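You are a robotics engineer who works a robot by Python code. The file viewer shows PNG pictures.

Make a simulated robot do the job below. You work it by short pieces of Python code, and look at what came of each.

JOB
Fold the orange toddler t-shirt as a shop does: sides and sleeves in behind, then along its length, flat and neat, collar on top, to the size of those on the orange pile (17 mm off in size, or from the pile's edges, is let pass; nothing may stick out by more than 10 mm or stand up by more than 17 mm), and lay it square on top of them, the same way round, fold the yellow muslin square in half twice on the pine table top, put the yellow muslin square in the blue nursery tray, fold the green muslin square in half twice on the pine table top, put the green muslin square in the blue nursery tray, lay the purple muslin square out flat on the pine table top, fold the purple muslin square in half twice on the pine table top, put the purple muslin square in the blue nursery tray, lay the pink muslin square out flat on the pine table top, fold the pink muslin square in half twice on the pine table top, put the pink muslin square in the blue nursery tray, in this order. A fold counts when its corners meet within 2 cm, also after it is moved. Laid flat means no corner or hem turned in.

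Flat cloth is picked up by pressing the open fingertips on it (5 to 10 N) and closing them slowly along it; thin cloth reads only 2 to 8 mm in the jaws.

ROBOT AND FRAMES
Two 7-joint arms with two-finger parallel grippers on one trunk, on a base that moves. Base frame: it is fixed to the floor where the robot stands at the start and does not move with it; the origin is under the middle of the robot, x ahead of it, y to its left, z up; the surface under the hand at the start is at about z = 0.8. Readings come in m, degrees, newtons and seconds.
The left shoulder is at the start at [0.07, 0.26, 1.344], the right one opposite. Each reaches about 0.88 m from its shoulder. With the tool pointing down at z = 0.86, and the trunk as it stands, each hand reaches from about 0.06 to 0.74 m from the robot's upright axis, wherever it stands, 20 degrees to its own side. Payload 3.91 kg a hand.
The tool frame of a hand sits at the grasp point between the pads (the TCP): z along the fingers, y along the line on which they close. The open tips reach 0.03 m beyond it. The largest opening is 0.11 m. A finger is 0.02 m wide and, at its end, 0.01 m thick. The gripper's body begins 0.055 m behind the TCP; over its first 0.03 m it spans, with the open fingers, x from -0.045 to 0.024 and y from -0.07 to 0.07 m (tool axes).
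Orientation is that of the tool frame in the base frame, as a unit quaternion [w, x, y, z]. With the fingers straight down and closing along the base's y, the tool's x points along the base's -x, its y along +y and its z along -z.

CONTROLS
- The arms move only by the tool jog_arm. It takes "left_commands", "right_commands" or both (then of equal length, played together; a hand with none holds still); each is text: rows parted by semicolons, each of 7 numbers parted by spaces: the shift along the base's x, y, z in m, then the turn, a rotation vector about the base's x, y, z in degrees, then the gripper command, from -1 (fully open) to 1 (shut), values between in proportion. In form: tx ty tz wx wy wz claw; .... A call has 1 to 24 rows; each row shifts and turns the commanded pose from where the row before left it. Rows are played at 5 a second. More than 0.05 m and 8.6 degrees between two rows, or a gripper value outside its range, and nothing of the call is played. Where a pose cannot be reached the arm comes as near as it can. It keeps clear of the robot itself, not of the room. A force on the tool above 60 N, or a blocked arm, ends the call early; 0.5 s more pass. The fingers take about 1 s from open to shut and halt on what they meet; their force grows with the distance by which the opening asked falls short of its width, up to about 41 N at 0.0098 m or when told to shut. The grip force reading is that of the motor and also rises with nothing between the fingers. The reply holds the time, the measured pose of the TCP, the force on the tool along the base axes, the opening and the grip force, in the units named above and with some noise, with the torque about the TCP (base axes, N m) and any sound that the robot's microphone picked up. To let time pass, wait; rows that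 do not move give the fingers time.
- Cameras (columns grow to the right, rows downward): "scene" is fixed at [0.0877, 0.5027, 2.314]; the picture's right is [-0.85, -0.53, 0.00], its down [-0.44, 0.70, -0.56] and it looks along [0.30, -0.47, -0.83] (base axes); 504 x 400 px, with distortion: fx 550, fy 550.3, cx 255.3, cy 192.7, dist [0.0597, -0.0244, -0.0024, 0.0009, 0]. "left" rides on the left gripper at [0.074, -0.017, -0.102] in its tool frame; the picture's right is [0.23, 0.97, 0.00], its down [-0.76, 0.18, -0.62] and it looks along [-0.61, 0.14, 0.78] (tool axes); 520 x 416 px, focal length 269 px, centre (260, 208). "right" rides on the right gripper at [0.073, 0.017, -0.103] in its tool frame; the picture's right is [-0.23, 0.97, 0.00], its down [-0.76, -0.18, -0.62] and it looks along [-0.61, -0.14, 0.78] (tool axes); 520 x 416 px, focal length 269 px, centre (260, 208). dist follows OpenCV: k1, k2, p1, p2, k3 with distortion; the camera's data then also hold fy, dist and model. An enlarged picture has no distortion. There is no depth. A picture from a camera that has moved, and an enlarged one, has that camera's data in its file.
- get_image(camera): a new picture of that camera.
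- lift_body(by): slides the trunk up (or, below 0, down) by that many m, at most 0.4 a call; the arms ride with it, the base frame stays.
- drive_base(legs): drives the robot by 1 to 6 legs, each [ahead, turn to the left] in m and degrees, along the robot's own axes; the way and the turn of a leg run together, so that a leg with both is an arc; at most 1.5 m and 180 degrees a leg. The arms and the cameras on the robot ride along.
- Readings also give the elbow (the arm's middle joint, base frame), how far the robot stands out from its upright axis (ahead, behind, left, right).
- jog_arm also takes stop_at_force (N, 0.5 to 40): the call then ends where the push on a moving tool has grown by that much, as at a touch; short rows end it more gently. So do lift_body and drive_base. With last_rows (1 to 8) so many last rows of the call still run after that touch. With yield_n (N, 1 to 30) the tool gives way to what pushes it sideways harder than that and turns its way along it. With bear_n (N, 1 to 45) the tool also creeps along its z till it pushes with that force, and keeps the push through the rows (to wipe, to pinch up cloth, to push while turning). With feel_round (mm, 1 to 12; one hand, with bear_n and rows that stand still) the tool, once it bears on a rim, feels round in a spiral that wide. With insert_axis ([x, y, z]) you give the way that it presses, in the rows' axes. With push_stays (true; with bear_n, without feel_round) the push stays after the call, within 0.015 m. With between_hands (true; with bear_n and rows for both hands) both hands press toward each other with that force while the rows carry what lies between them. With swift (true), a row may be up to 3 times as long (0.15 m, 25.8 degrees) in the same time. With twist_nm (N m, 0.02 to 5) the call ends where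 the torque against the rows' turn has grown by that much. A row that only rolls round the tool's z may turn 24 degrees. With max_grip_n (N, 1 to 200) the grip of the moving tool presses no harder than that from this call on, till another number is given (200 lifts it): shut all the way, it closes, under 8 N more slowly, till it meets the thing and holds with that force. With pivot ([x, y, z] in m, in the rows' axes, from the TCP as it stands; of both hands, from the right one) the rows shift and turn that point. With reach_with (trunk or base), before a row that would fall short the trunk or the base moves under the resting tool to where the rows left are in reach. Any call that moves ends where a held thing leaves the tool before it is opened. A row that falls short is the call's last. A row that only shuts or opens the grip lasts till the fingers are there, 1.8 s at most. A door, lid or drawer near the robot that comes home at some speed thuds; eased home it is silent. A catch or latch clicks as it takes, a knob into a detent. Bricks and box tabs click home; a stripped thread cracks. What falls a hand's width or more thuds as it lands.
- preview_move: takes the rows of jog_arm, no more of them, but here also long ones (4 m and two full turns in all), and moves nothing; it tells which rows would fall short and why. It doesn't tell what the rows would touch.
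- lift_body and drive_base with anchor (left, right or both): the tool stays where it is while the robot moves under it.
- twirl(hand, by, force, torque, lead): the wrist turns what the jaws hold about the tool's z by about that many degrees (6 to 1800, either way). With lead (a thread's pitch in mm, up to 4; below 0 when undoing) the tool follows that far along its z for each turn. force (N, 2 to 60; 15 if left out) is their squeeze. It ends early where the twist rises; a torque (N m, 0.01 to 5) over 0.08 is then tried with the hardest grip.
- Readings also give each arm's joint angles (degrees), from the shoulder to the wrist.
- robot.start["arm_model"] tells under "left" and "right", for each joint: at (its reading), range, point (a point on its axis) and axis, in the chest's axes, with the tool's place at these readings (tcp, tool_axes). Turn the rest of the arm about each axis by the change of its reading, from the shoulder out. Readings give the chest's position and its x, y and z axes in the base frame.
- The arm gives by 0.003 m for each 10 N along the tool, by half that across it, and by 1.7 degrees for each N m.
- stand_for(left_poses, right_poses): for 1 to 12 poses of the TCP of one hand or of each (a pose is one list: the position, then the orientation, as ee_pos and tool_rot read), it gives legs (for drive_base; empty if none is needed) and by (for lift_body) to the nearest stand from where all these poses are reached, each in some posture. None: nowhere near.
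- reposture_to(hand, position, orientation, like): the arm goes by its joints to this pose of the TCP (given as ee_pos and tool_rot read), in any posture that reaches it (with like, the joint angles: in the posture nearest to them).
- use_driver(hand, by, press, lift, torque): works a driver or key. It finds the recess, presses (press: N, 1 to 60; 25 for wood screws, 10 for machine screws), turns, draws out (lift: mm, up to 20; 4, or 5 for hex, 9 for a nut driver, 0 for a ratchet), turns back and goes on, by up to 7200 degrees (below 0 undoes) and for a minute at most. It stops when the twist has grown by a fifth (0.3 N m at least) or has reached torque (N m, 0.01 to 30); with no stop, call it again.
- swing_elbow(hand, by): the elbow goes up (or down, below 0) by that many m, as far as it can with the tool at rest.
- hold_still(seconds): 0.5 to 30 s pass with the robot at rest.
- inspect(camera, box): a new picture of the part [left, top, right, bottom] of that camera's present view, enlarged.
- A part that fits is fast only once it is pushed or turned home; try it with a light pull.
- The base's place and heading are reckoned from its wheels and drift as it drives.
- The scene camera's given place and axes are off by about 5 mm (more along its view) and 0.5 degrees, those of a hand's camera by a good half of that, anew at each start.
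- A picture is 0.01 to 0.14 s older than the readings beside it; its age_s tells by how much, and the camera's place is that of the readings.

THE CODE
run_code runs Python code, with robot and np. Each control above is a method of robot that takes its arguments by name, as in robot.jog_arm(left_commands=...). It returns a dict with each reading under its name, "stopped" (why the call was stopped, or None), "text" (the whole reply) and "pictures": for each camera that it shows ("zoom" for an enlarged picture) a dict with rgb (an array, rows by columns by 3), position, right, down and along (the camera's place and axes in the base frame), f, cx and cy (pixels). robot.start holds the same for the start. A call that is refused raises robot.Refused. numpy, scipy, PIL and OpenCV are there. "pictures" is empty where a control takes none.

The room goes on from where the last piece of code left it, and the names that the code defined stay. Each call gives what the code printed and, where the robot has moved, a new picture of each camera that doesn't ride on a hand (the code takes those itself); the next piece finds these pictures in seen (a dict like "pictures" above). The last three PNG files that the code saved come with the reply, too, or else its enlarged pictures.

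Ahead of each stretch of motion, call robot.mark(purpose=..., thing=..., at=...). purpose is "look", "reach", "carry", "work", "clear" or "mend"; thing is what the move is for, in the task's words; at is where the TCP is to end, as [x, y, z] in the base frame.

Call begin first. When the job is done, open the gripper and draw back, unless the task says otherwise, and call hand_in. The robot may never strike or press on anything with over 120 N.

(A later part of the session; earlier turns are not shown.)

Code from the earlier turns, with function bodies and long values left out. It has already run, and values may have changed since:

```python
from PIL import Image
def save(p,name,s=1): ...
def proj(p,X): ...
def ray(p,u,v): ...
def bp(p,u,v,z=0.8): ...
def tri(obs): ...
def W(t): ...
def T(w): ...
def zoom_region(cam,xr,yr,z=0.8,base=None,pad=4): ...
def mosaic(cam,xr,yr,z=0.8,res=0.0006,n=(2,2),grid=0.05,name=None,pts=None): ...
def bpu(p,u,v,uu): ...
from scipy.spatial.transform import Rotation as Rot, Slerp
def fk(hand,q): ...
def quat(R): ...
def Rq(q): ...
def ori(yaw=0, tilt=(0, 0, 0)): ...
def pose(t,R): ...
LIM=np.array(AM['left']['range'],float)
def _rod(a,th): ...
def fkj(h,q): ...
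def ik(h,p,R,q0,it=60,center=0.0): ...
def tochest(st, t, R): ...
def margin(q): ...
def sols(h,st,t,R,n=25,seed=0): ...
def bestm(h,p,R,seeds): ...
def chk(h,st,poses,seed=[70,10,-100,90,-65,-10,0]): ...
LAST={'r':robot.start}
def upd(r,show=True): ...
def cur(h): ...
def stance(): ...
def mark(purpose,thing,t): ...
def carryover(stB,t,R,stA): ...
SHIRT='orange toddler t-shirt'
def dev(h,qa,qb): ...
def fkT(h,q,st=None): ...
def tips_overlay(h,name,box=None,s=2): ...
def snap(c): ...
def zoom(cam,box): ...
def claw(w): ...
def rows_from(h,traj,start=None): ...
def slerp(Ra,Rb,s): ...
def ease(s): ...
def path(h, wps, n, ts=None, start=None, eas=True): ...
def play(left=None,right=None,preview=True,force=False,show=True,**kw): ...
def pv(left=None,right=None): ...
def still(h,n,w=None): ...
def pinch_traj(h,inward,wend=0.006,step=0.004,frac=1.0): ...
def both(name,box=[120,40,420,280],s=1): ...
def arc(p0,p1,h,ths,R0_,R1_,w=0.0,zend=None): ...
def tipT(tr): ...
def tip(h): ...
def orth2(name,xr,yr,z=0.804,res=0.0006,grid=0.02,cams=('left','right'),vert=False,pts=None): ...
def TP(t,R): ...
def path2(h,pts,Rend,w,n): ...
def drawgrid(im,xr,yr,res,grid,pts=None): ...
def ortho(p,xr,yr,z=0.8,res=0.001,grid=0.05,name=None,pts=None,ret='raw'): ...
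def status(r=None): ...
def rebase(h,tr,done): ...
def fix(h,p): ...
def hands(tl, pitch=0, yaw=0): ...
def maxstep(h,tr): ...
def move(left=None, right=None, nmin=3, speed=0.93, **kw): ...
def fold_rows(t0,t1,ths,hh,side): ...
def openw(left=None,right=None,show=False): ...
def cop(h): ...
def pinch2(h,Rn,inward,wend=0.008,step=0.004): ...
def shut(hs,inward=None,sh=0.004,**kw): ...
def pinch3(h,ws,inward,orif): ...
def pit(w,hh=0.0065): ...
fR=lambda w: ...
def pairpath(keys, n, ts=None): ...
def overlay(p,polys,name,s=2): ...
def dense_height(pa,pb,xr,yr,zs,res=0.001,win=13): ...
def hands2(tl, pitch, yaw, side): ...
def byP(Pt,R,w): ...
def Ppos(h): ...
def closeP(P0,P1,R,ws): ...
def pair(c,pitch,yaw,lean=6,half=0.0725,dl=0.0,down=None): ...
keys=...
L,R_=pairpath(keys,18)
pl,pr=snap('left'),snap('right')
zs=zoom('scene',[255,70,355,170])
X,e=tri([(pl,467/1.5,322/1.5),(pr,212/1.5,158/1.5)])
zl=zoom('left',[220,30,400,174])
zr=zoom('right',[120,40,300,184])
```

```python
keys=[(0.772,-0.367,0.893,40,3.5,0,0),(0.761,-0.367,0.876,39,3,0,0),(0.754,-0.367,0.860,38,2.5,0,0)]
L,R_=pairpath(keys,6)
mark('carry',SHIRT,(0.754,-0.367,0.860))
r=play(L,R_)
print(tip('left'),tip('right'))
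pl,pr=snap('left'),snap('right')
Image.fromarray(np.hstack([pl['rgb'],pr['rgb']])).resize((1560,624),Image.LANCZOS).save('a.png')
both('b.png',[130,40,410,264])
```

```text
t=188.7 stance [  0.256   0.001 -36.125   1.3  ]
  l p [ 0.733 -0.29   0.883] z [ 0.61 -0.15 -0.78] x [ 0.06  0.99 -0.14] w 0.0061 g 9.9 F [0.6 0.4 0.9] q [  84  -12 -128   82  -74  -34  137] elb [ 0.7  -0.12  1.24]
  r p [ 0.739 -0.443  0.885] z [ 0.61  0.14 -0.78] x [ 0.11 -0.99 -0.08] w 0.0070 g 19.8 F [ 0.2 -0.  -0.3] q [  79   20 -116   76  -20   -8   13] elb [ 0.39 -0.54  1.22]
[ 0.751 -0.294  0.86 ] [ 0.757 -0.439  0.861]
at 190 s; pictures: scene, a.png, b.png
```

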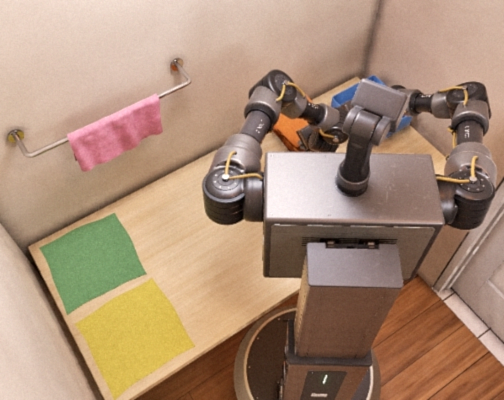

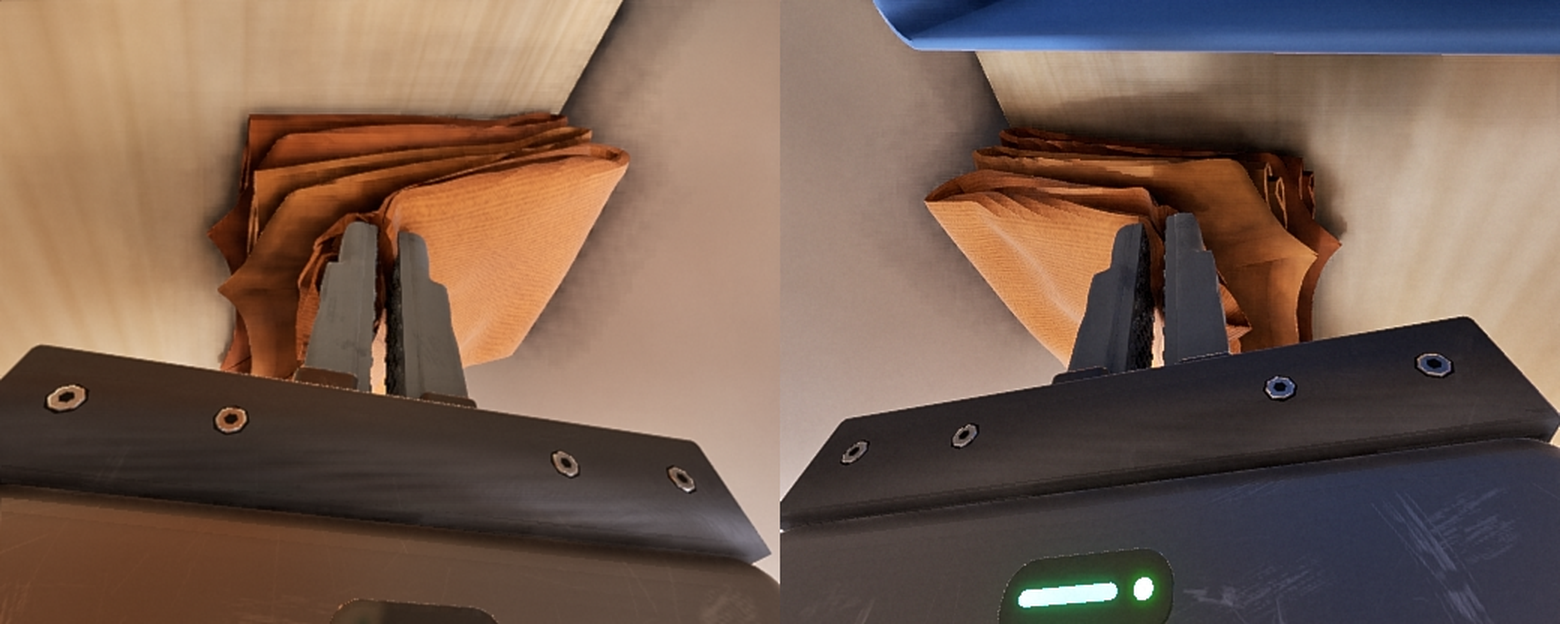

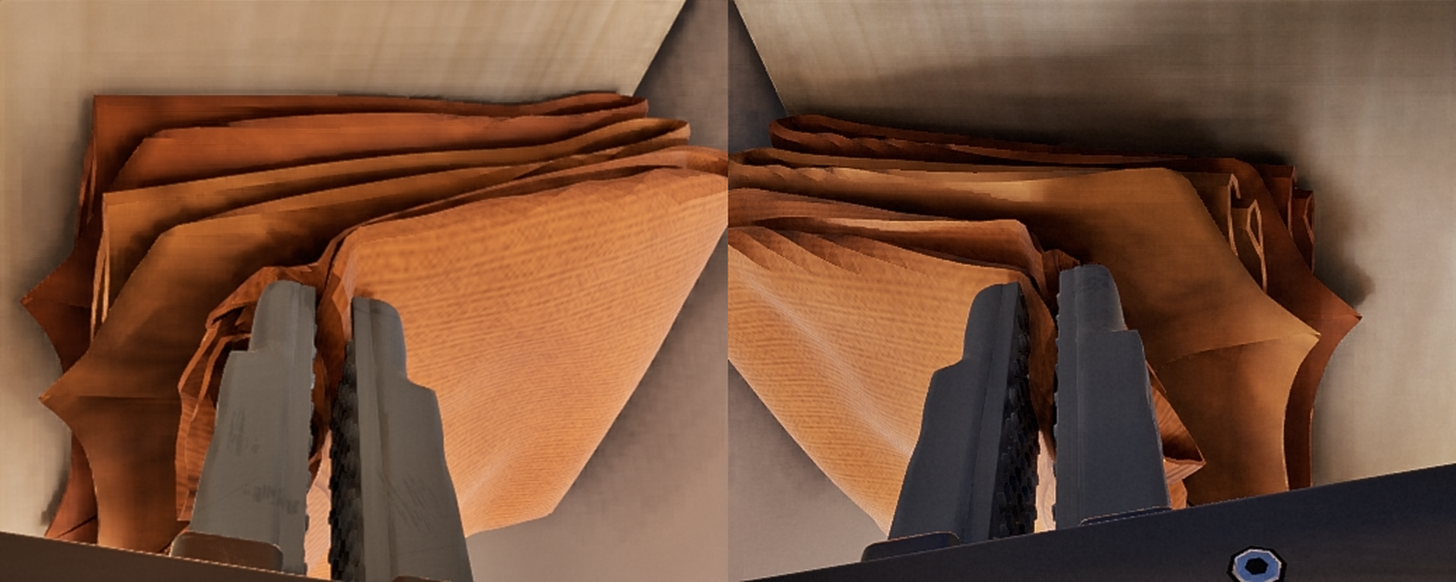

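```python
X,e=tri([(pl,513/1.5,355/1.5),(pr,145/1.5,201/1.5)]); print('far right',T(X),e)
for z in (0.85,0.855,0.86,0.865):
    print(z,'L pk',T(bp(pl,629/1.5,158/1.5,z)),'R',T(bp(pr,145/1.5,201/1.5,z)))
for z in (0.83,0.835): print('pile',T(bp(pl,592/1.5,133/1.5,z)),T(bp(pr,194/1.5,157/1.5,z)))
mark('clear',SHIRT,(0.69,-0.367,0.864))
r=openw(0.026,0.026)
both('b.png',[130,40,410,264]); print(tip('left'),tip('right'),LAST['r']['left_force'] if 'left_force' in LAST['r'] else [k for k in LAST['r']])
```

```text
far right [ 0.916 -0.434  0.879] [0.0003, 0.0003]
0.85 L pk [ 0.945 -0.278  0.85 ] R [ 1.018 -0.395  0.85 ]
0.855 L pk [ 0.93  -0.274  0.855] R [ 1.    -0.402  0.855]
0.86 L pk [ 0.914 -0.27   0.86 ] R [ 0.982 -0.409  0.86 ]
0.865 L pk [ 0.899 -0.265  0.865] R [ 0.964 -0.416  0.865]
pile [ 0.923 -0.272  0.83 ] [ 0.94  -0.432  0.83 ]
pile [ 0.912 -0.268  0.835] [ 0.928 -0.436  0.835]
open {'left': 0.026, 'right': 0.026}
[ 0.751 -0.295  0.86 ] [ 0.757 -0.439  0.861] ['stopped', 'text', 'time', 'left_ee_pos', 'left_tool_rot', 'left_ft_force', 'left_wrist_torque', 'left_grip_width', 'left_gripper_force', 'left_joint angles', 'left_elbow', 'right_ee_pos', 'right_tool_rot', 'right_ft_force', 'right_wrist_torque', 'right_grip_width', 'right_gripper_force', 'right_joint angles', 'right_elbow', 'trunk travel left (down, up)', 'robot x, y, heading', 'stands out', 'chest position', 'chest axes', 'pictures', 'arm_model', "left joints allow a turn about the tool's z of", "right joints allow a turn about the tool's z of", 'left_mean force', 'right_mean force', 'left hand out of reach, approached as far as the arm can', 'right hand out of reach, approached as far as the arm can']
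at 191 s; pictures: scene, b.png
```

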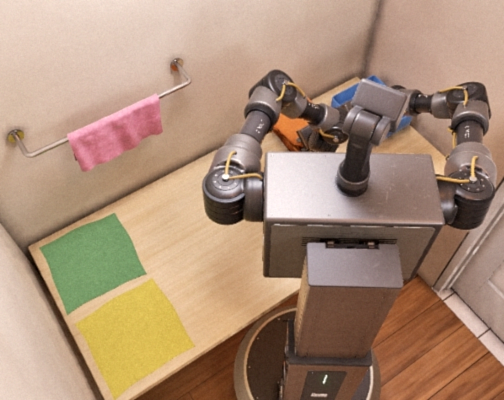

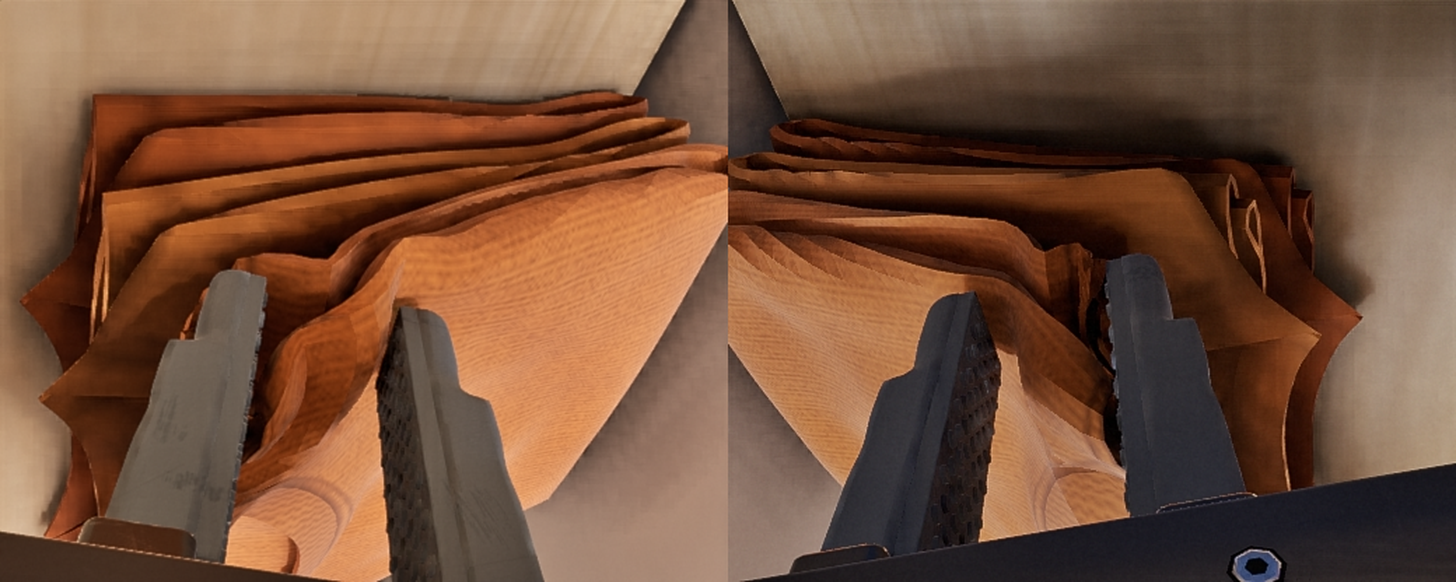

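```python
keys=[(0.754,-0.367,0.860,38,2.5,0,0),(0.735,-0.367,0.861,28,2.5,0,0),(0.712,-0.367,0.863,17,2.5,0,0),(0.688,-0.367,0.868,14,2.5,0,0),(0.675,-0.367,0.90,16,2.5,0,0),(0.68,-0.367,0.945,22,2.5,0,0)]
L,R_=pairpath(keys,16,ts=[0,0.2,0.42,0.6,0.8,1])
L=[(p,R,0.026) for p,R,w in L]; R_=[(p,R,0.026) for p,R,w in R_]
print(maxstep('left',L),maxstep('right',R_))
mark('clear',SHIRT,(0.68,-0.367,0.945))
r=play(L,R_)
pl,pr=snap('left'),snap('right')
Image.fromarray(np.hstack([pl['rgb'],pr['rgb']])).resize((1560,624),Image.LANCZOS).save('a.png')
zs=zoom('scene',[255,80,355,170]); save(zs,'s.png',2)
```

```text
0.5061984993957853 0.5061984993957853
t=194.2 stance [  0.256   0.001 -36.133   1.3  ]
  l p [ 0.666 -0.289  0.973] z [ 0.38 -0.16 -0.91] x [ 0.02  0.99 -0.16] w 0.0260 g 0.1 F [0. 0. 0.] q [  98   -8 -118   99  -72  -18  145] elb [ 0.72 -0.11  1.34]
  r p [ 0.673 -0.443  0.973] z [ 0.37  0.12 -0.92] x [ 0.08 -0.99 -0.1 ] w 0.0260 g 0.0 F [ 0.2  0.2 -0.8] q [  94   23 -115   91  -45   -3   28] elb [ 0.38 -0.56  1.31]
at 194 s; pictures: scene, a.png, s.png
```

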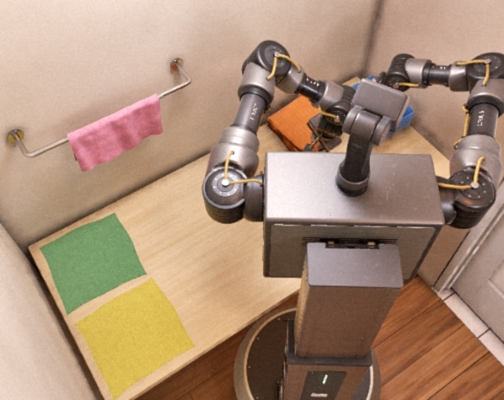

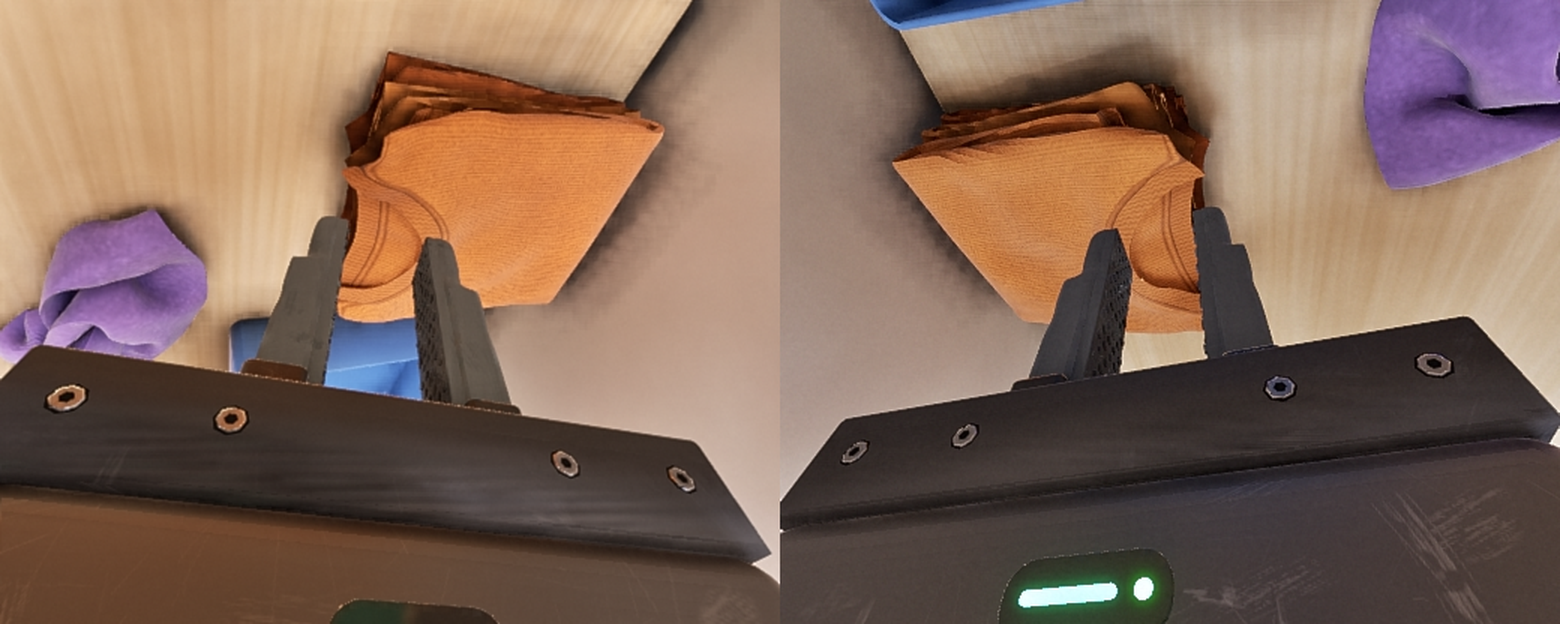

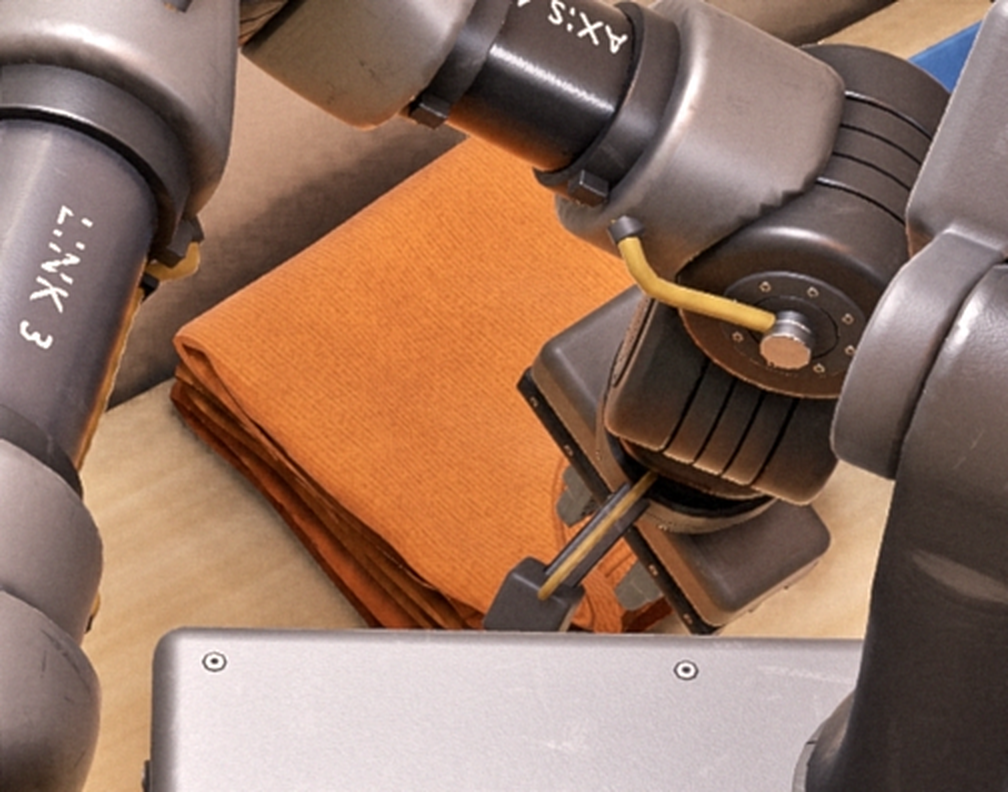

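```python
zl=zoom('left',[210,25,450,225]); zr=zoom('right',[65,40,305,240])
save(zl,'a.png',2.4); save(zr,'b.png',2.4); print(zl['rgb'].shape,zr['rgb'].shape)
ims=[ortho(p,(0.66,0.97),(-0.52,-0.22),z=0.862,res=0.0004,grid=0.02,ret='im') for p in (zl,zr)]
Image.fromarray(np.hstack(ims)).save('o.png')
```

```text
(416, 520, 3) (416, 520, 3)
at 194 s; pictures: a.png, b.png, o.png
```

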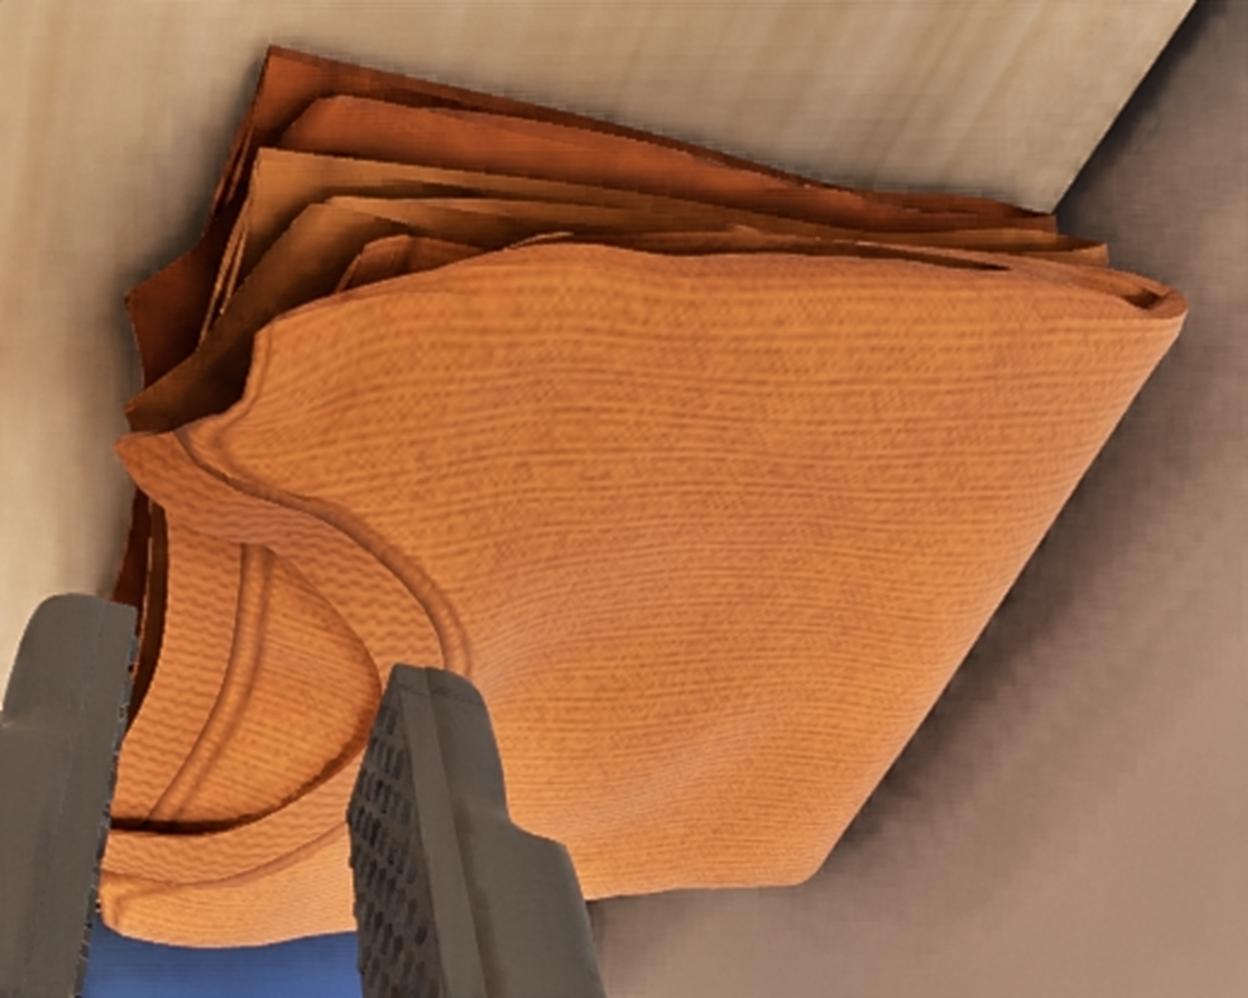

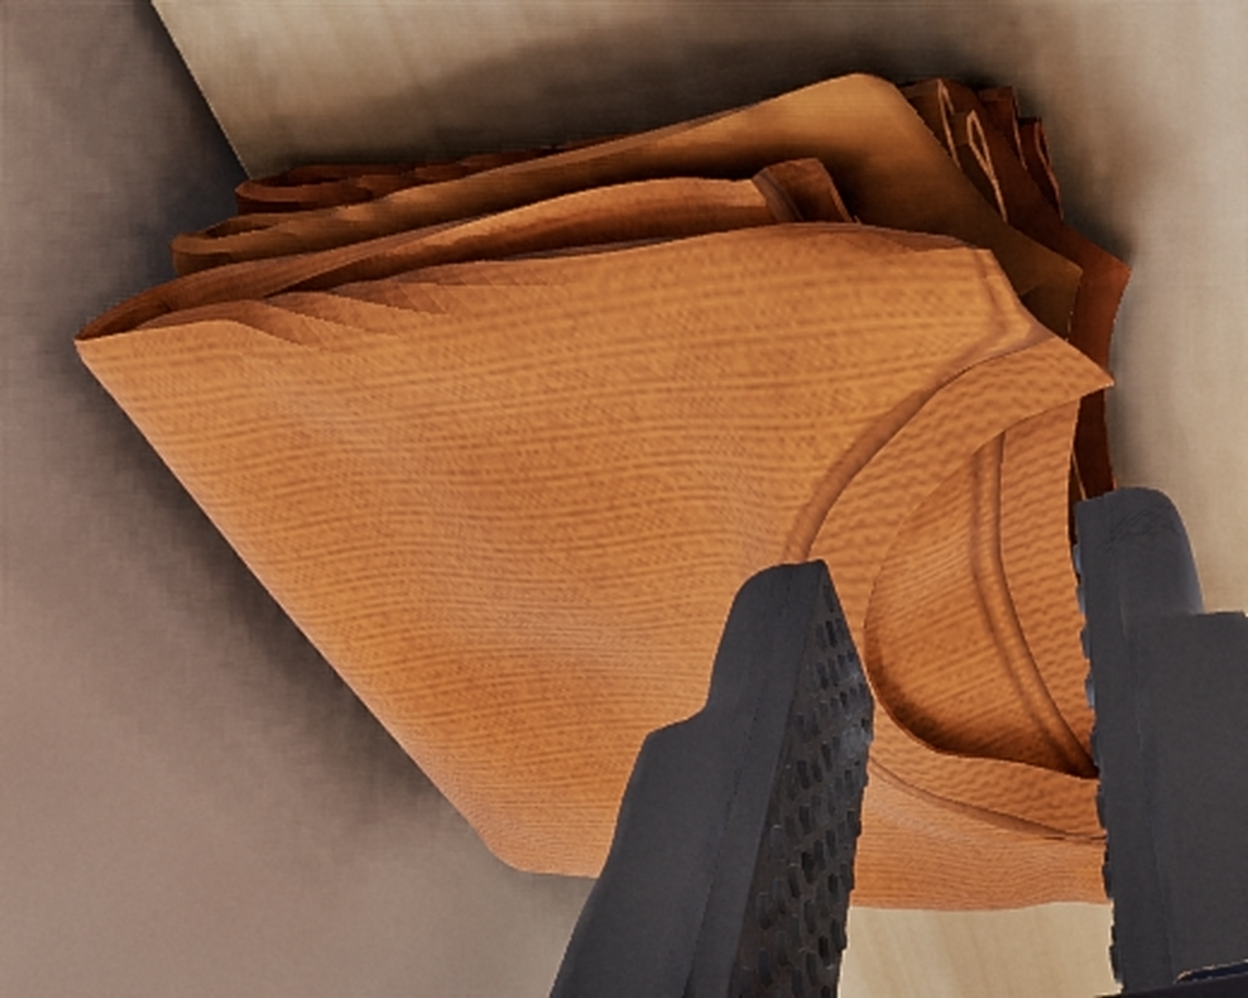

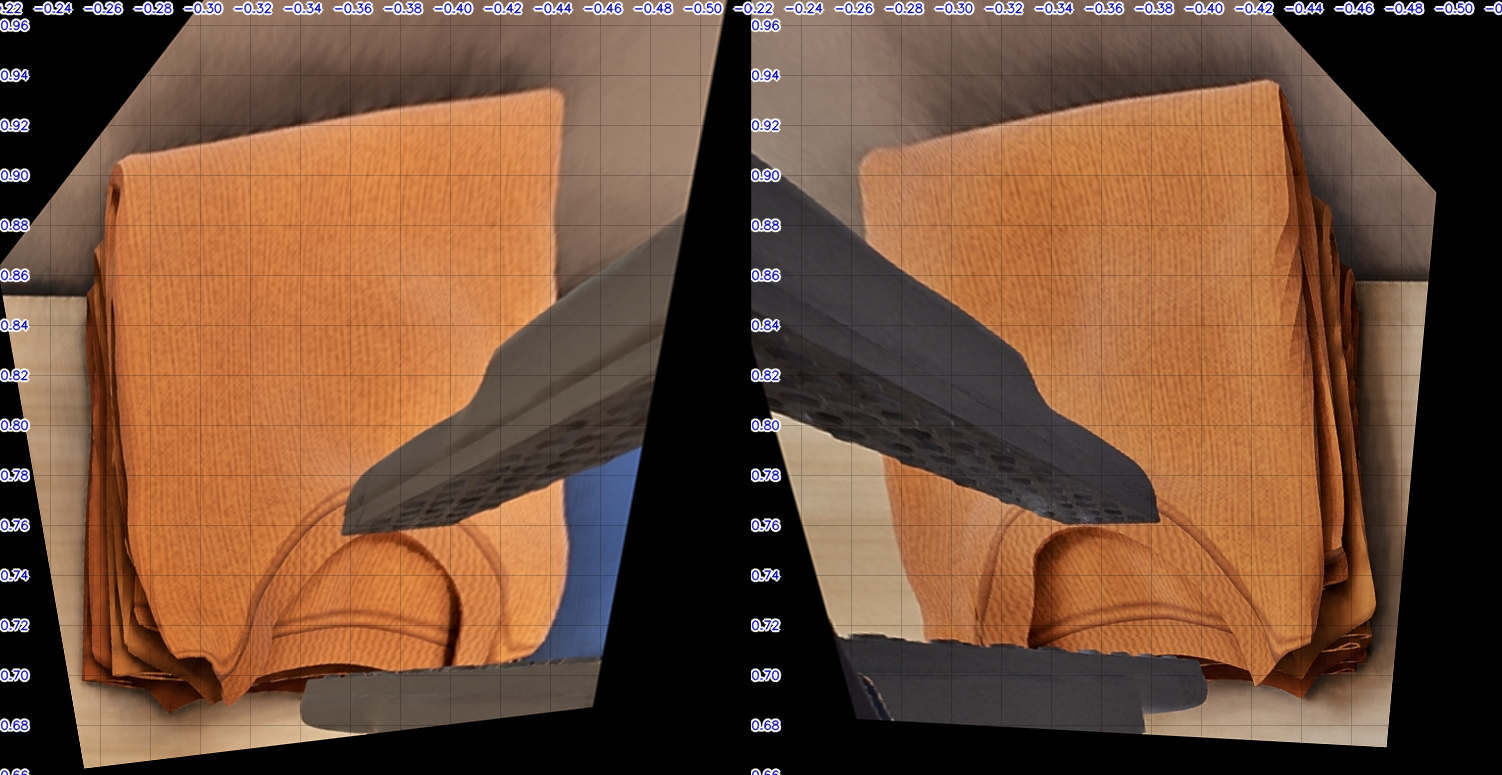

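```python
import cv2
from scipy import ndimage as ndi
zls=[zoom('left',[210,25,450,225]) for i in range(4)]; zrs=[zoom('right',[65,40,305,240]) for i in range(4)]
zl=dict(zls[0]); zl['rgb']=np.mean([p['rgb'] for p in zls],0).astype(np.uint8)
zr=dict(zrs[0]); zr['rgb']=np.mean([p['rgb'] for p in zrs],0).astype(np.uint8)
def sweep(pa,pb,xr,yr,zs,res=0.0004,sig=12):
    S=[]
    for z in zs:
        A,B=[ortho(p,xr,yr,z,res,grid=0).astype(np.float32).mean(-1) for p in (pa,pb)]
        A=ndi.gaussian_filter(A,1.0)-ndi.gaussian_filter(A,5); B=ndi.gaussian_filter(B,1.0)-ndi.gaussian_filter(B,5)
        A=np.tanh(A/4);B=np.tanh(B/4)
        g=lambda x: ndi.gaussian_filter(x,sig)
        S.append(g(A*B)/np.sqrt(g(A*A)*g(B*B)+1e-4))
    return np.array(S)
zs_=np.arange(0.835,0.885,0.0005)
S=sweep(zl,zr,(0.68,0.95),(-0.48,-0.25),zs_)
H=zs_[S.argmax(0)]; C=S.max(0)
np.set_printoptions(linewidth=220)
us=np.arange(0.92,0.69,-0.015); vs=np.arange(-0.275,-0.45,-0.015)
print('      ',' '.join('%7.3f'%v for v in vs))
for u_ in us:
    i=int((0.95-u_)/0.0004)
    print('%.3f '%u_,' '.join('%3d(%2d)'%(round((H[i,int((-0.25-v_)/0.0004)]-0.8)*1000),C[i,int((-0.25-v_)/0.0004)]*100) for v_ in vs))
```

```text
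-0.275  -0.290  -0.305  -0.320  -0.335  -0.350  -0.365  -0.380  -0.395  -0.410  -0.425  -0.440
0.920   48(21)  35(21)  47(43)  51(35)  85(25)  81(18)  57(22)  59(22)  59(17)  35(23)  42(17)  69(36)
0.905   68(29)  70(44)  72(45)  74(47)  75(38)  77(41)  80(35)  37(24)  39(15)  35(31)  46(16)  68(51)
0.890   65(23)  75(58)  76(68)  78(80)  80(80)  82(74)  84(72)  40(46)  48(31)  46(34)  51(26)  67(34)
0.875   62(21)  49(28)  47(25)  83(26)  84(22)  40(33)  55(42)  35(37)  56(40)  37(28)  54(25)  63(43)
0.860   67( 5)  56(18)  37(30)  35(24)  42(21)  39(36)  41(51)  41(44)  62(25)  37(28)  54(26)  59(32)
0.845   54(17)  78( 8)  75(15)  38(26)  44(27)  39(33)  38(39)  39(27)  56(41)  49(23)  57(21)  37(21)
0.830   61(13)  50(12)  82( 6)  41(16)  44(42)  40(37)  39(30)  70(28)  52(26)  70(20)  38(12)  37(13)
0.815   74(13)  40( 9)  69( 9)  78( 8)  46(15)  43(29)  44(25)  35(30)  84(21)  56(12)  69( 7)  55( 8)
0.800   53(11)  68(11)  71(17)  46(11)  40(12)  67(14)  78(15)  46(19)  84(10)  41(11)  83(10)  55(11)
0.785   54(20)  74(14)  54( 9)  67(16)  48(15)  53( 8)  45( 8)  85( 7)  54(10)  82( 9)  59(13)  35( 8)
0.770   57(24)  59(37)  43(16)  77(13)  48(13)  80(17)  43(25)  44( 7)  35(13)  63( 7)  44(19)  61(37)
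0.755   62(25)  69(19)  85(17)  57(22)  59(37)  53(14)  69(12)  84(17)  52(27)  53(23)  49(15)  61(40)
0.740   77(42)  48(20)  43(19)  70(30)  81(14)  69(26)  74(21)  67(34)  46(21)  53(37)  41(16)  61(25)
0.725   77(53)  61(20)  36(18)  67(38)  56(21)  59(63)  84(13)  42(16)  44(30)  60(20)  60(17)  60(26)
0.710   78(53)  79( 4)  77(23)  72(23)  39( 9)  79( 8)  68(13)  74( 6)  37(23)  48(23)  51(18)  59(36)
0.695   35(20)  37(17)  50( 9)  38(15)  77(15)  83(19)  69(19)  50(13)  49(25)  67(25)  37(24)  51(43)
at 194 s; pictures: 520_zoom.png, 521_zoom.png, 522_zoom.png
```

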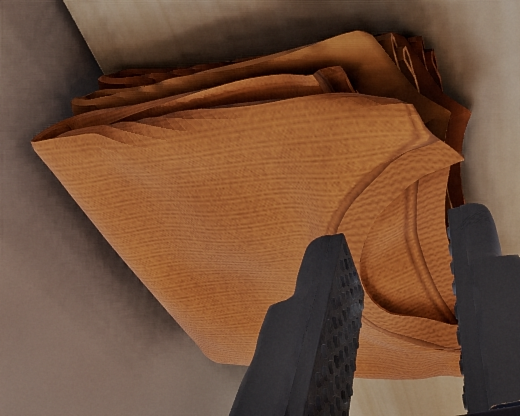

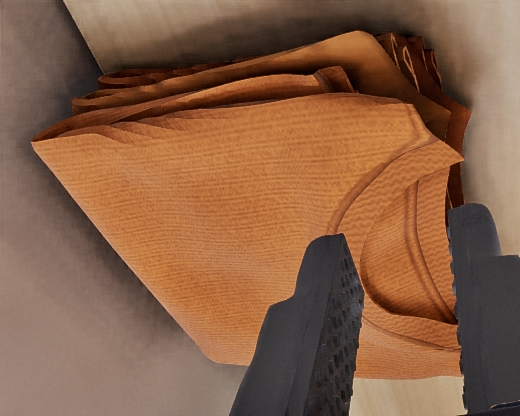

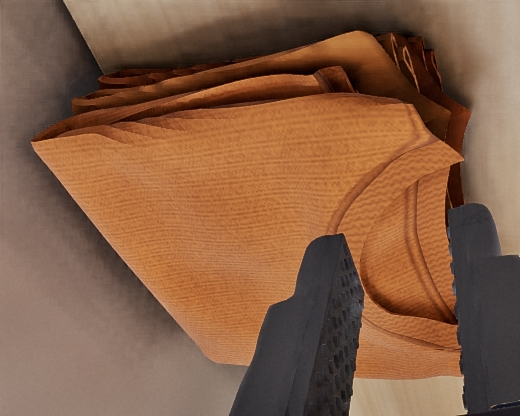

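```python
zs=zoom('scene',[262,85,332,150])
rows=[]
for z in (0.862,0.872):
    rows.append(np.hstack([ortho(p,(0.78,0.97),(-0.47,-0.24),z=z,res=0.0005,grid=0.02,ret='im') for p in (zl,zr,zs)]))
Image.fromarray(np.vstack(rows)).save('o.png')
```

```text
at 194 s; pictures: o.png
```

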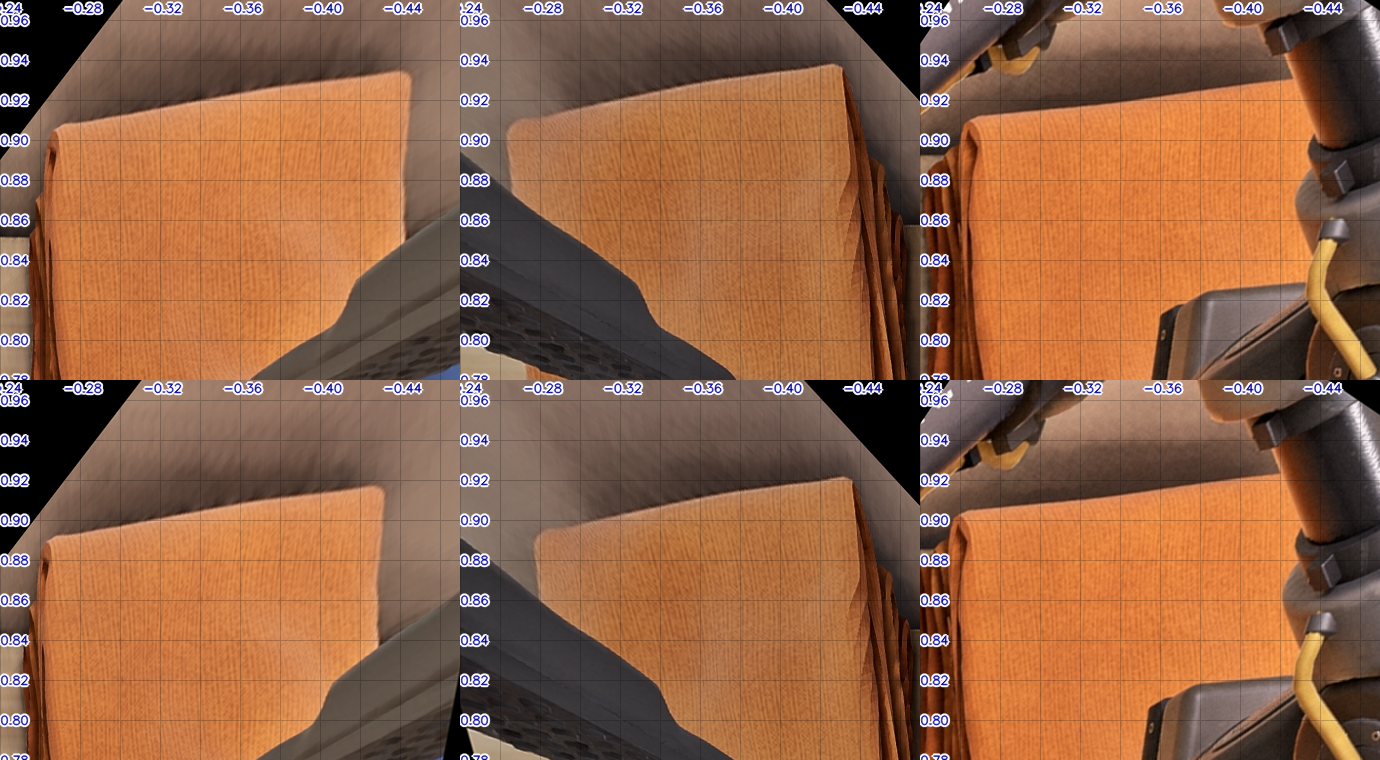

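```python
mosaic('scene',(0.34,0.96),(0.26,0.66),z=0.801,res=0.0006,n=(3,2),grid=0.05,name='m.png')
print(LAST['r']['stands out'],LAST['r']['trunk travel left (down, up)'])
```

```text
[0.64, 0.28, 0.32, 0.46] [-0.81, 0.13]
at 194 s; pictures: m.png
```

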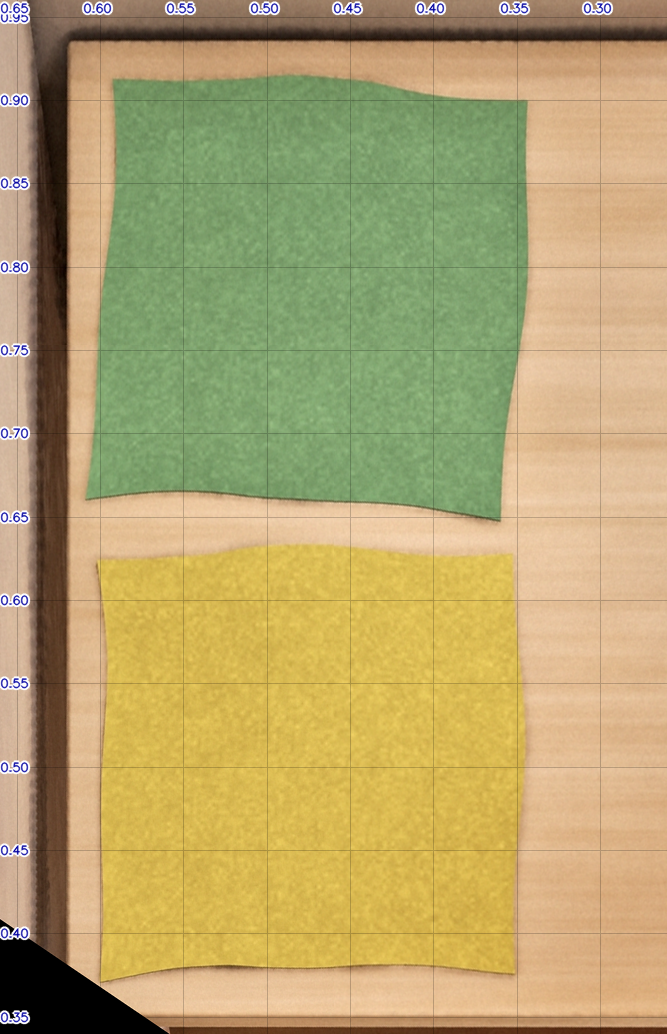

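```python
print(LIM.T)
qL=LAST['r']['left_joint angles']; qR=LAST['r']['right_joint angles']; print(qL,qR)
def PT(t,R): return (TP(t,R),R)
for st in [(0.11,0.107,0,1.30),(0.11,0.107,5,1.30)]:
    print(st)
    vc=0.15
    RL0,RR0=hands2(0,0,0,0),hands2(0,0,0,1); RL1,RR1=hands2(0,35,0,0),hands2(0,35,0,1)
    chk('left',st,[PT((0.5,0.33,0.93),RL0),PT((0.5,0.375,0.8),RL0),PT((0.55,vc-0.10,0.8),RL0),PT((0.67,vc+0.11,0.8),RL0),PT((0.55,vc+0.11,0.91),hands2(0,18,0,0)),PT((0.44,vc+0.11,0.81),RL1),PT((0.40,vc+0.11,0.82),hands2(0,15,0,0)),
        PT((0.49,vc-0.115,0.8),ori(180)),PT((0.49,vc,0.91),ori(180,(-18,0,0))),PT((0.49,vc+0.115,0.81),ori(180,(-35,0,0))),PT((0.44,vc+0.11,0.8),ori(225))],seed=qL)
    chk('right',st,[PT((0.67,vc-0.11,0.8),RR0),PT((0.55,vc-0.11,0.91),hands2(0,18,0,1)),PT((0.44,vc-0.11,0.81),RR1),PT((0.40,vc-0.11,0.82),hands2(0,15,0,1))],seed=qR)
```

```text
[[ -66.  -23. -147.    2.  -84. -115. -172.]
 [ 170.  147.  147.  144.   84.  115.  172.]]
[97.7, -8.3, -118.0, 99.3, -72.5, -18.0, 145.0] [93.7, 23.0, -114.7, 91.3, -44.8, -2.6, 28.2]
(0.11, 0.107, 0, 1.3)
   left [0.5  0.33 0.96] q [  95.   32. -116.  129.  -69.  -11.   94.] err 0.000 m 15 elb [0.51 0.55 1.32]
   left [0.5   0.375 0.83 ] q [  70.   40. -108.  112.  -67.  -25.   69.] err 0.000 m 17 elb [0.47 0.59 1.19]
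   left [0.55 0.05 0.83] q [  72.  -11. -108.   71.  -70.  -12.   83.] err 0.000 m 12 elb [0.53 0.27 1.18]
   left [0.67 0.26 0.83] q [  74.   14. -105.   68.  -67.   -7.   55.] err 0.000 m 17 elb [0.54 0.43 1.19]
   left [0.541 0.26  0.939] q [  92.   17. -120.  126.  -69.  -32.  107.] err 0.000 m 14 elb [0.55 0.45 1.3 ]
   left [0.423 0.26  0.835] q [  80.  -23. -147.  129.  -84.  -44.  172.] err 0.056 m 0 elb [0.51 0.2  1.22]
   left [0.392 0.26  0.849] q [  77.   -4. -139.  135.  -77.  -52.  145.] err 0.000 m 6 elb [0.54 0.32 1.19]
   left [0.49  0.035 0.83 ] q [  72.  -13. -111.   81.  -71.  -15.    5.] err 0.000 m 9 elb [0.52 0.25 1.18]
   left [0.49  0.159 0.939] q [  82.   20. -104.  121.  -61.  -18.    6.] err 0.000 m 22 elb [0.54 0.47 1.24]
   left [0.49  0.282 0.835] q [ 48.  49. -84. 111. -44. -11. -46.] err 0.000 m 33 elb [0.38 0.63 1.12]
   left [0.44 0.26 0.83] q [  72.   19. -117.  119.  -68.  -30.   53.] err 0.000 m 15 elb [0.52 0.47 1.18]
   right [0.67 0.04 0.83] q [  74.    2. -105.   58.  -68.   -6.   57.] err 0.000 m 15 elb [ 0.54 -0.13  1.19]
   right [0.541 0.04  0.939] q [  93.    2. -119.  118.  -70.  -27.  115.] err 0.000 m 14 elb [ 0.56 -0.14  1.31]
   right [0.423 0.04  0.835] q [  77.  -23. -147.  124.  -84.  -55.  172.] err 0.040 m 0 elb [0.51 0.01 1.2 ]
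   right [0.392 0.04  0.849] q [  77.  -14. -132.  126.  -79.  -42.  146.] err 0.000 m 5 elb [ 0.53 -0.04  1.2 ]
(0.11, 0.107, 5, 1.3)
   left [0.5  0.33 0.96] q [  95.   26. -116.  124.  -68.   -9.   90.] err 0.000 m 16 elb [0.49 0.54 1.32]
   left [0.5   0.375 0.83 ] q [  72.   34. -109.  108.  -67.  -23.   67.] err 0.000 m 17 elb [0.45 0.59 1.19]
   left [0.55 0.05 0.83] q [  70.  -17. -107.   64.  -72.  -12.   76.] err 0.000 m 6 elb [0.5  0.26 1.17]
   left [0.67 0.26 0.83] q [  74.    6. -105.   59.  -68.   -5.   49.] err 0.000 m 16 elb [0.52 0.41 1.19]
   left [0.541 0.26  0.939] q [  92.   13. -118.  121.  -69.  -30.  102.] err 0.000 m 15 elb [0.53 0.46 1.3 ]
   left [0.423 0.26  0.835] q [  81.  -23. -147.  129.  -84.  -49.  172.] err 0.054 m 0 elb [0.5  0.24 1.22]
   left [0.392 0.26  0.849] q [  77.   -2. -134.  131.  -76.  -50.  134.] err 0.000 m 8 elb [0.52 0.37 1.2 ]
   left [0.49  0.035 0.83 ] q [  70.  -18. -110.   75.  -72.  -15.   -1.] err 0.000 m 4 elb [0.49 0.26 1.17]
   left [0.49  0.159 0.939] q [  82.   14. -104.  117.  -61.  -16.    2.] err 0.000 m 23 elb [0.52 0.47 1.24]
   left [0.49  0.282 0.835] q [ 52.  43. -86. 107. -47.  -9. -47.] err 0.000 m 37 elb [0.37 0.63 1.12]
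   left [0.44 0.26 0.83] q [  73.   15. -117.  115.  -68.  -27.   49.] err 0.000 m 15 elb [0.5  0.47 1.18]
   right [0.67 0.04 0.83] q [  74.    9. -106.   67.  -67.   -7.   63.] err 0.000 m 16 elb [ 0.57 -0.15  1.19]
   right [0.541 0.04  0.939] q [  94.    6. -122.  123.  -70.  -28.  121.] err 0.000 m 13 elb [ 0.58 -0.12  1.31]
   right [0.423 0.04  0.835] q [  77.  -23. -147.  124.  -84.  -49.  172.] err 0.031 m 0 elb [0.51 0.05 1.2 ]
   right [0.392 0.04  0.849] q [  77.  -14. -135.  129.  -79.  -43.  155.] err 0.000 m 4 elb [ 0.54 -0.    1.2 ]
at 194 s; pictures: none, as the robot has not moved
```

```python
def K(st,x,y,z):
    a=np.radians(st[2]); return np.array([st[0]+x*np.cos(a)-y*np.sin(a),st[1]+x*np.sin(a)+y*np.cos(a),z])
def Rz(a): return Rot.from_euler('z',a,degrees=True).as_matrix()
for cz in (1.30,1.26):
    st=(0.132,-0.039,22,cz); h=22; print(st)
    H=lambda p,s,l=0: hands2(l,p,h,s)
    chk('left',st,[PT((0.51,0.375,0.8),hands2(0,0,0,0)),PT(K(st,0.525,-0.12,0.8),H(0,0,8)),PT(K(st,0.645,0.09,0.8),H(0,0)),PT(K(st,0.525,0.09,0.91),H(18,0)),PT(K(st,0.41,0.09,0.81),H(35,0)),PT(K(st,0.37,0.09,0.82),H(15,0)),PT((0.685,0.385,0.8),H(5,0))],seed=qL)
    chk('right',st,[PT(K(st,0.645,-0.13,0.8),H(0,1)),PT(K(st,0.525,-0.13,0.91),H(18,1)),PT(K(st,0.41,-0.13,0.81),H(35,1)),PT(K(st,0.37,-0.13,0.82),H(15,1)),
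       PT(K(st,0.46,0.095,0.8),Rz(h)@ori(180)),PT(K(st,0.46,-0.02,0.91),Rz(h)@ori(180,(18,0,0))),PT(K(st,0.46,-0.135,0.81),Rz(h)@ori(180,(35,0,0))),PT(K(st,0.41,-0.135,0.8),Rz(h)@ori(135))],seed=qR)
st=(0.25,-0.14,-42,1.30)
chk('right',st,[PT((0.815,-0.66,0.99),hands2(0,15,-45,1)),PT((0.69,-0.535,0.82),hands2(0,5,-45,1))],seed=qR);
```

```text
(0.132, -0.039, 22, 1.3)
   left [0.51  0.375 0.83 ] q [  74.   30. -105.   87.  -66.  -13.   35.] err 0.000 m 18 elb [0.34 0.5  1.2 ]
   left [0.662 0.05  0.83 ] q [ 66. -22. -92.  29. -68. -11.  47.] err 0.000 m 1 elb [0.45 0.19 1.16]
   left [0.696 0.286 0.83 ] q [  75.  -14. -143.   23.  -51.   36.   57.] err 0.000 m 3 elb [0.46 0.26 1.18]
   left [0.576 0.238 0.939] q [  90.   11. -113.  103.  -68.  -23.   92.] err 0.000 m 16 elb [0.43 0.41 1.29]
   left [0.462 0.192 0.835] q [  75.  -10. -138.  114.  -84.  -58.  142.] err 0.000 m 0 elb [0.46 0.28 1.19]
   left [0.434 0.18  0.849] q [  78.    3. -123.  118.  -73.  -40.  117.] err 0.000 m 11 elb [0.44 0.36 1.2 ]
   left [0.683 0.384 0.83 ] q [  73.    0. -111.   23.  -62.    9.   29.] err 0.000 m 20 elb [0.44 0.34 1.18]
   right [0.779 0.082 0.83 ] q [  75.   -7. -128.   24.  -59.   24.   43.] err 0.000 m 15 elb [ 0.6  -0.05  1.19]
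   right [0.659 0.034 0.939] q [  90.   17. -113.  107.  -68.  -25.   88.] err 0.000 m 16 elb [ 0.67 -0.2   1.29]
   right [ 0.545 -0.012  0.835] q [  75.   -4. -139.  118.  -84.  -62.  142.] err 0.000 m 0 elb [ 0.61 -0.08  1.18]
   right [ 0.517 -0.024  0.849] q [  77.   10. -123.  122.  -72.  -43.  113.] err 0.000 m 12 elb [ 0.65 -0.16  1.2 ]
   right [0.523 0.221 0.83 ] q [  71.  -18. -106.   56.  -71.  -10.  -15.] err 0.000 m 5 elb [0.54 0.   1.17]
   right [0.569 0.106 0.939] q [  82.   17. -102.  104.  -60.   -9.   -6.] err 0.000 m 23 elb [ 0.66 -0.19  1.24]
   right [ 0.616 -0.008  0.835] q [ 55.  40. -86.  96. -47.  -3. -47.] err 0.000 m 37 elb [ 0.61 -0.36  1.13]
   right [ 0.563 -0.011  0.83 ] q [  74.   18. -112.  104.  -67.  -21.   40.] err 0.000 m 16 elb [ 0.65 -0.21  1.19]
(0.132, -0.039, 22, 1.26)
   left [0.51  0.375 0.83 ] q [  80.   31. -109.   93.  -67.  -10.   40.] err 0.000 m 17 elb [0.34 0.51 1.19]
   left [0.662 0.05  0.83 ] q [  74.  -19. -100.   43.  -68.   -3.   62.] err 0.000 m 4 elb [0.46 0.21 1.16]
   left [0.696 0.286 0.83 ] q [  79.  -10. -125.   27.  -64.   23.   46.] err 0.000 m 12 elb [0.47 0.28 1.17]
   left [0.576 0.238 0.939] q [  97.   11. -114.  107.  -68.  -18.   95.] err 0.000 m 16 elb [0.43 0.41 1.29]
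   left [0.462 0.192 0.835] q [  83.  -15. -140.  121.  -84.  -52.  152.] err 0.000 m 0 elb [0.47 0.25 1.2 ]
   left [0.434 0.18  0.849] q [  86.    0. -124.  124.  -72.  -35.  124.] err 0.000 m 12 elb [0.46 0.35 1.21]
   left [0.683 0.384 0.83 ] q [  77.    6. -104.   36.  -66.    2.   33.] err 0.000 m 17 elb [0.44 0.37 1.17]
   right [0.779 0.082 0.83 ] q [  78.   -3. -111.   31.  -69.   11.   38.] err 0.000 m 14 elb [ 0.62 -0.07  1.17]
   right [0.659 0.034 0.939] q [  96.   17. -114.  111.  -68.  -20.   92.] err 0.000 m 16 elb [ 0.67 -0.19  1.29]
   right [ 0.545 -0.012  0.835] q [  83.  -11. -144.  126.  -84.  -57.  154.] err 0.000 m 0 elb [ 0.6  -0.03  1.19]
   right [ 0.517 -0.024  0.849] q [  85.    7. -126.  128.  -72.  -39.  121.] err 0.000 m 12 elb [ 0.65 -0.13  1.21]
   right [0.523 0.221 0.83 ] q [  78.  -17. -109.   64.  -71.   -4.   -7.] err 0.000 m 5 elb [0.56 0.   1.18]
   right [0.569 0.106 0.939] q [  88.   17. -102.  107.  -60.   -5.   -1.] err 0.000 m 23 elb [ 0.67 -0.19  1.24]
   right [ 0.616 -0.008  0.835] q [ 60.  42. -87. 102. -49.  -3. -41.] err 0.000 m 35 elb [ 0.62 -0.37  1.11]
   right [ 0.563 -0.011  0.83 ] q [  81.   18. -114.  110.  -67.  -17.   46.] err 0.000 m 16 elb [ 0.66 -0.2   1.19]
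   right [ 0.81  -0.655  1.019] q [  88.  -23. -147.   11.  -53.   45.   64.] err 0.035 m 0 elb [ 0.49 -0.49  1.26]
   right [ 0.688 -0.533  0.85 ] q [ 70. -23. -90.   5. -71. -12.  30.] err 0.014 m 0 elb [ 0.48 -0.46  1.19]
at 194 s; pictures: none, as the robot has not moved
```

```python
YEL='yellow muslin square'
mark('reach',YEL,(0.51,0.38,0.85))
r=upd(robot.drive_base(legs=[[0,50],[-0.13,8]]))
print(r['stopped'])
r=upd(robot.lift_body(by=-0.028))
st=stance(); print(st)
```

```text
t=198.5 stance [ 0.134 -0.039 22.917  1.3  ]
  l p [0.594 0.163 0.972] z [ 0.33  0.24 -0.91] x [-0.84  0.52 -0.16] w 0.0260 g 0.0 F [-0.1  0.3 -0.1] q [  98   -8 -118   99  -72  -18  145] elb [0.47 0.3  1.34]
  r p [0.729 0.09  0.973] z [ 0.08  0.37 -0.92] x [ 0.89 -0.44 -0.1 ] w 0.0260 g 0.0 F [ 0.   0.  -0.4] q [  94   23 -114   91  -45   -3   28] elb [ 0.68 -0.23  1.31]
None
t=199.5 stance [ 0.133 -0.04  22.923  1.275]
  l p [0.593 0.162 0.944] z [ 0.33  0.24 -0.91] x [-0.83  0.53 -0.16] w 0.0260 g 0.1 F [-0.2  0.   0.1] q [  97   -8 -118   99  -72  -18  145] elb [0.47 0.3  1.31]
  r p [0.728 0.089 0.945] z [ 0.08  0.37 -0.92] x [ 0.89 -0.44 -0.1 ] w 0.0260 g 0.0 F [-0.1  0.1 -0.5] q [  93   23 -114   91  -45   -3   28] elb [ 0.68 -0.23  1.28]
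(np.float64(0.13264058470506876), np.float64(-0.04000919005800394), np.float64(22.92275082305625), np.float64(1.2752))
at 200 s; pictures: scene
```

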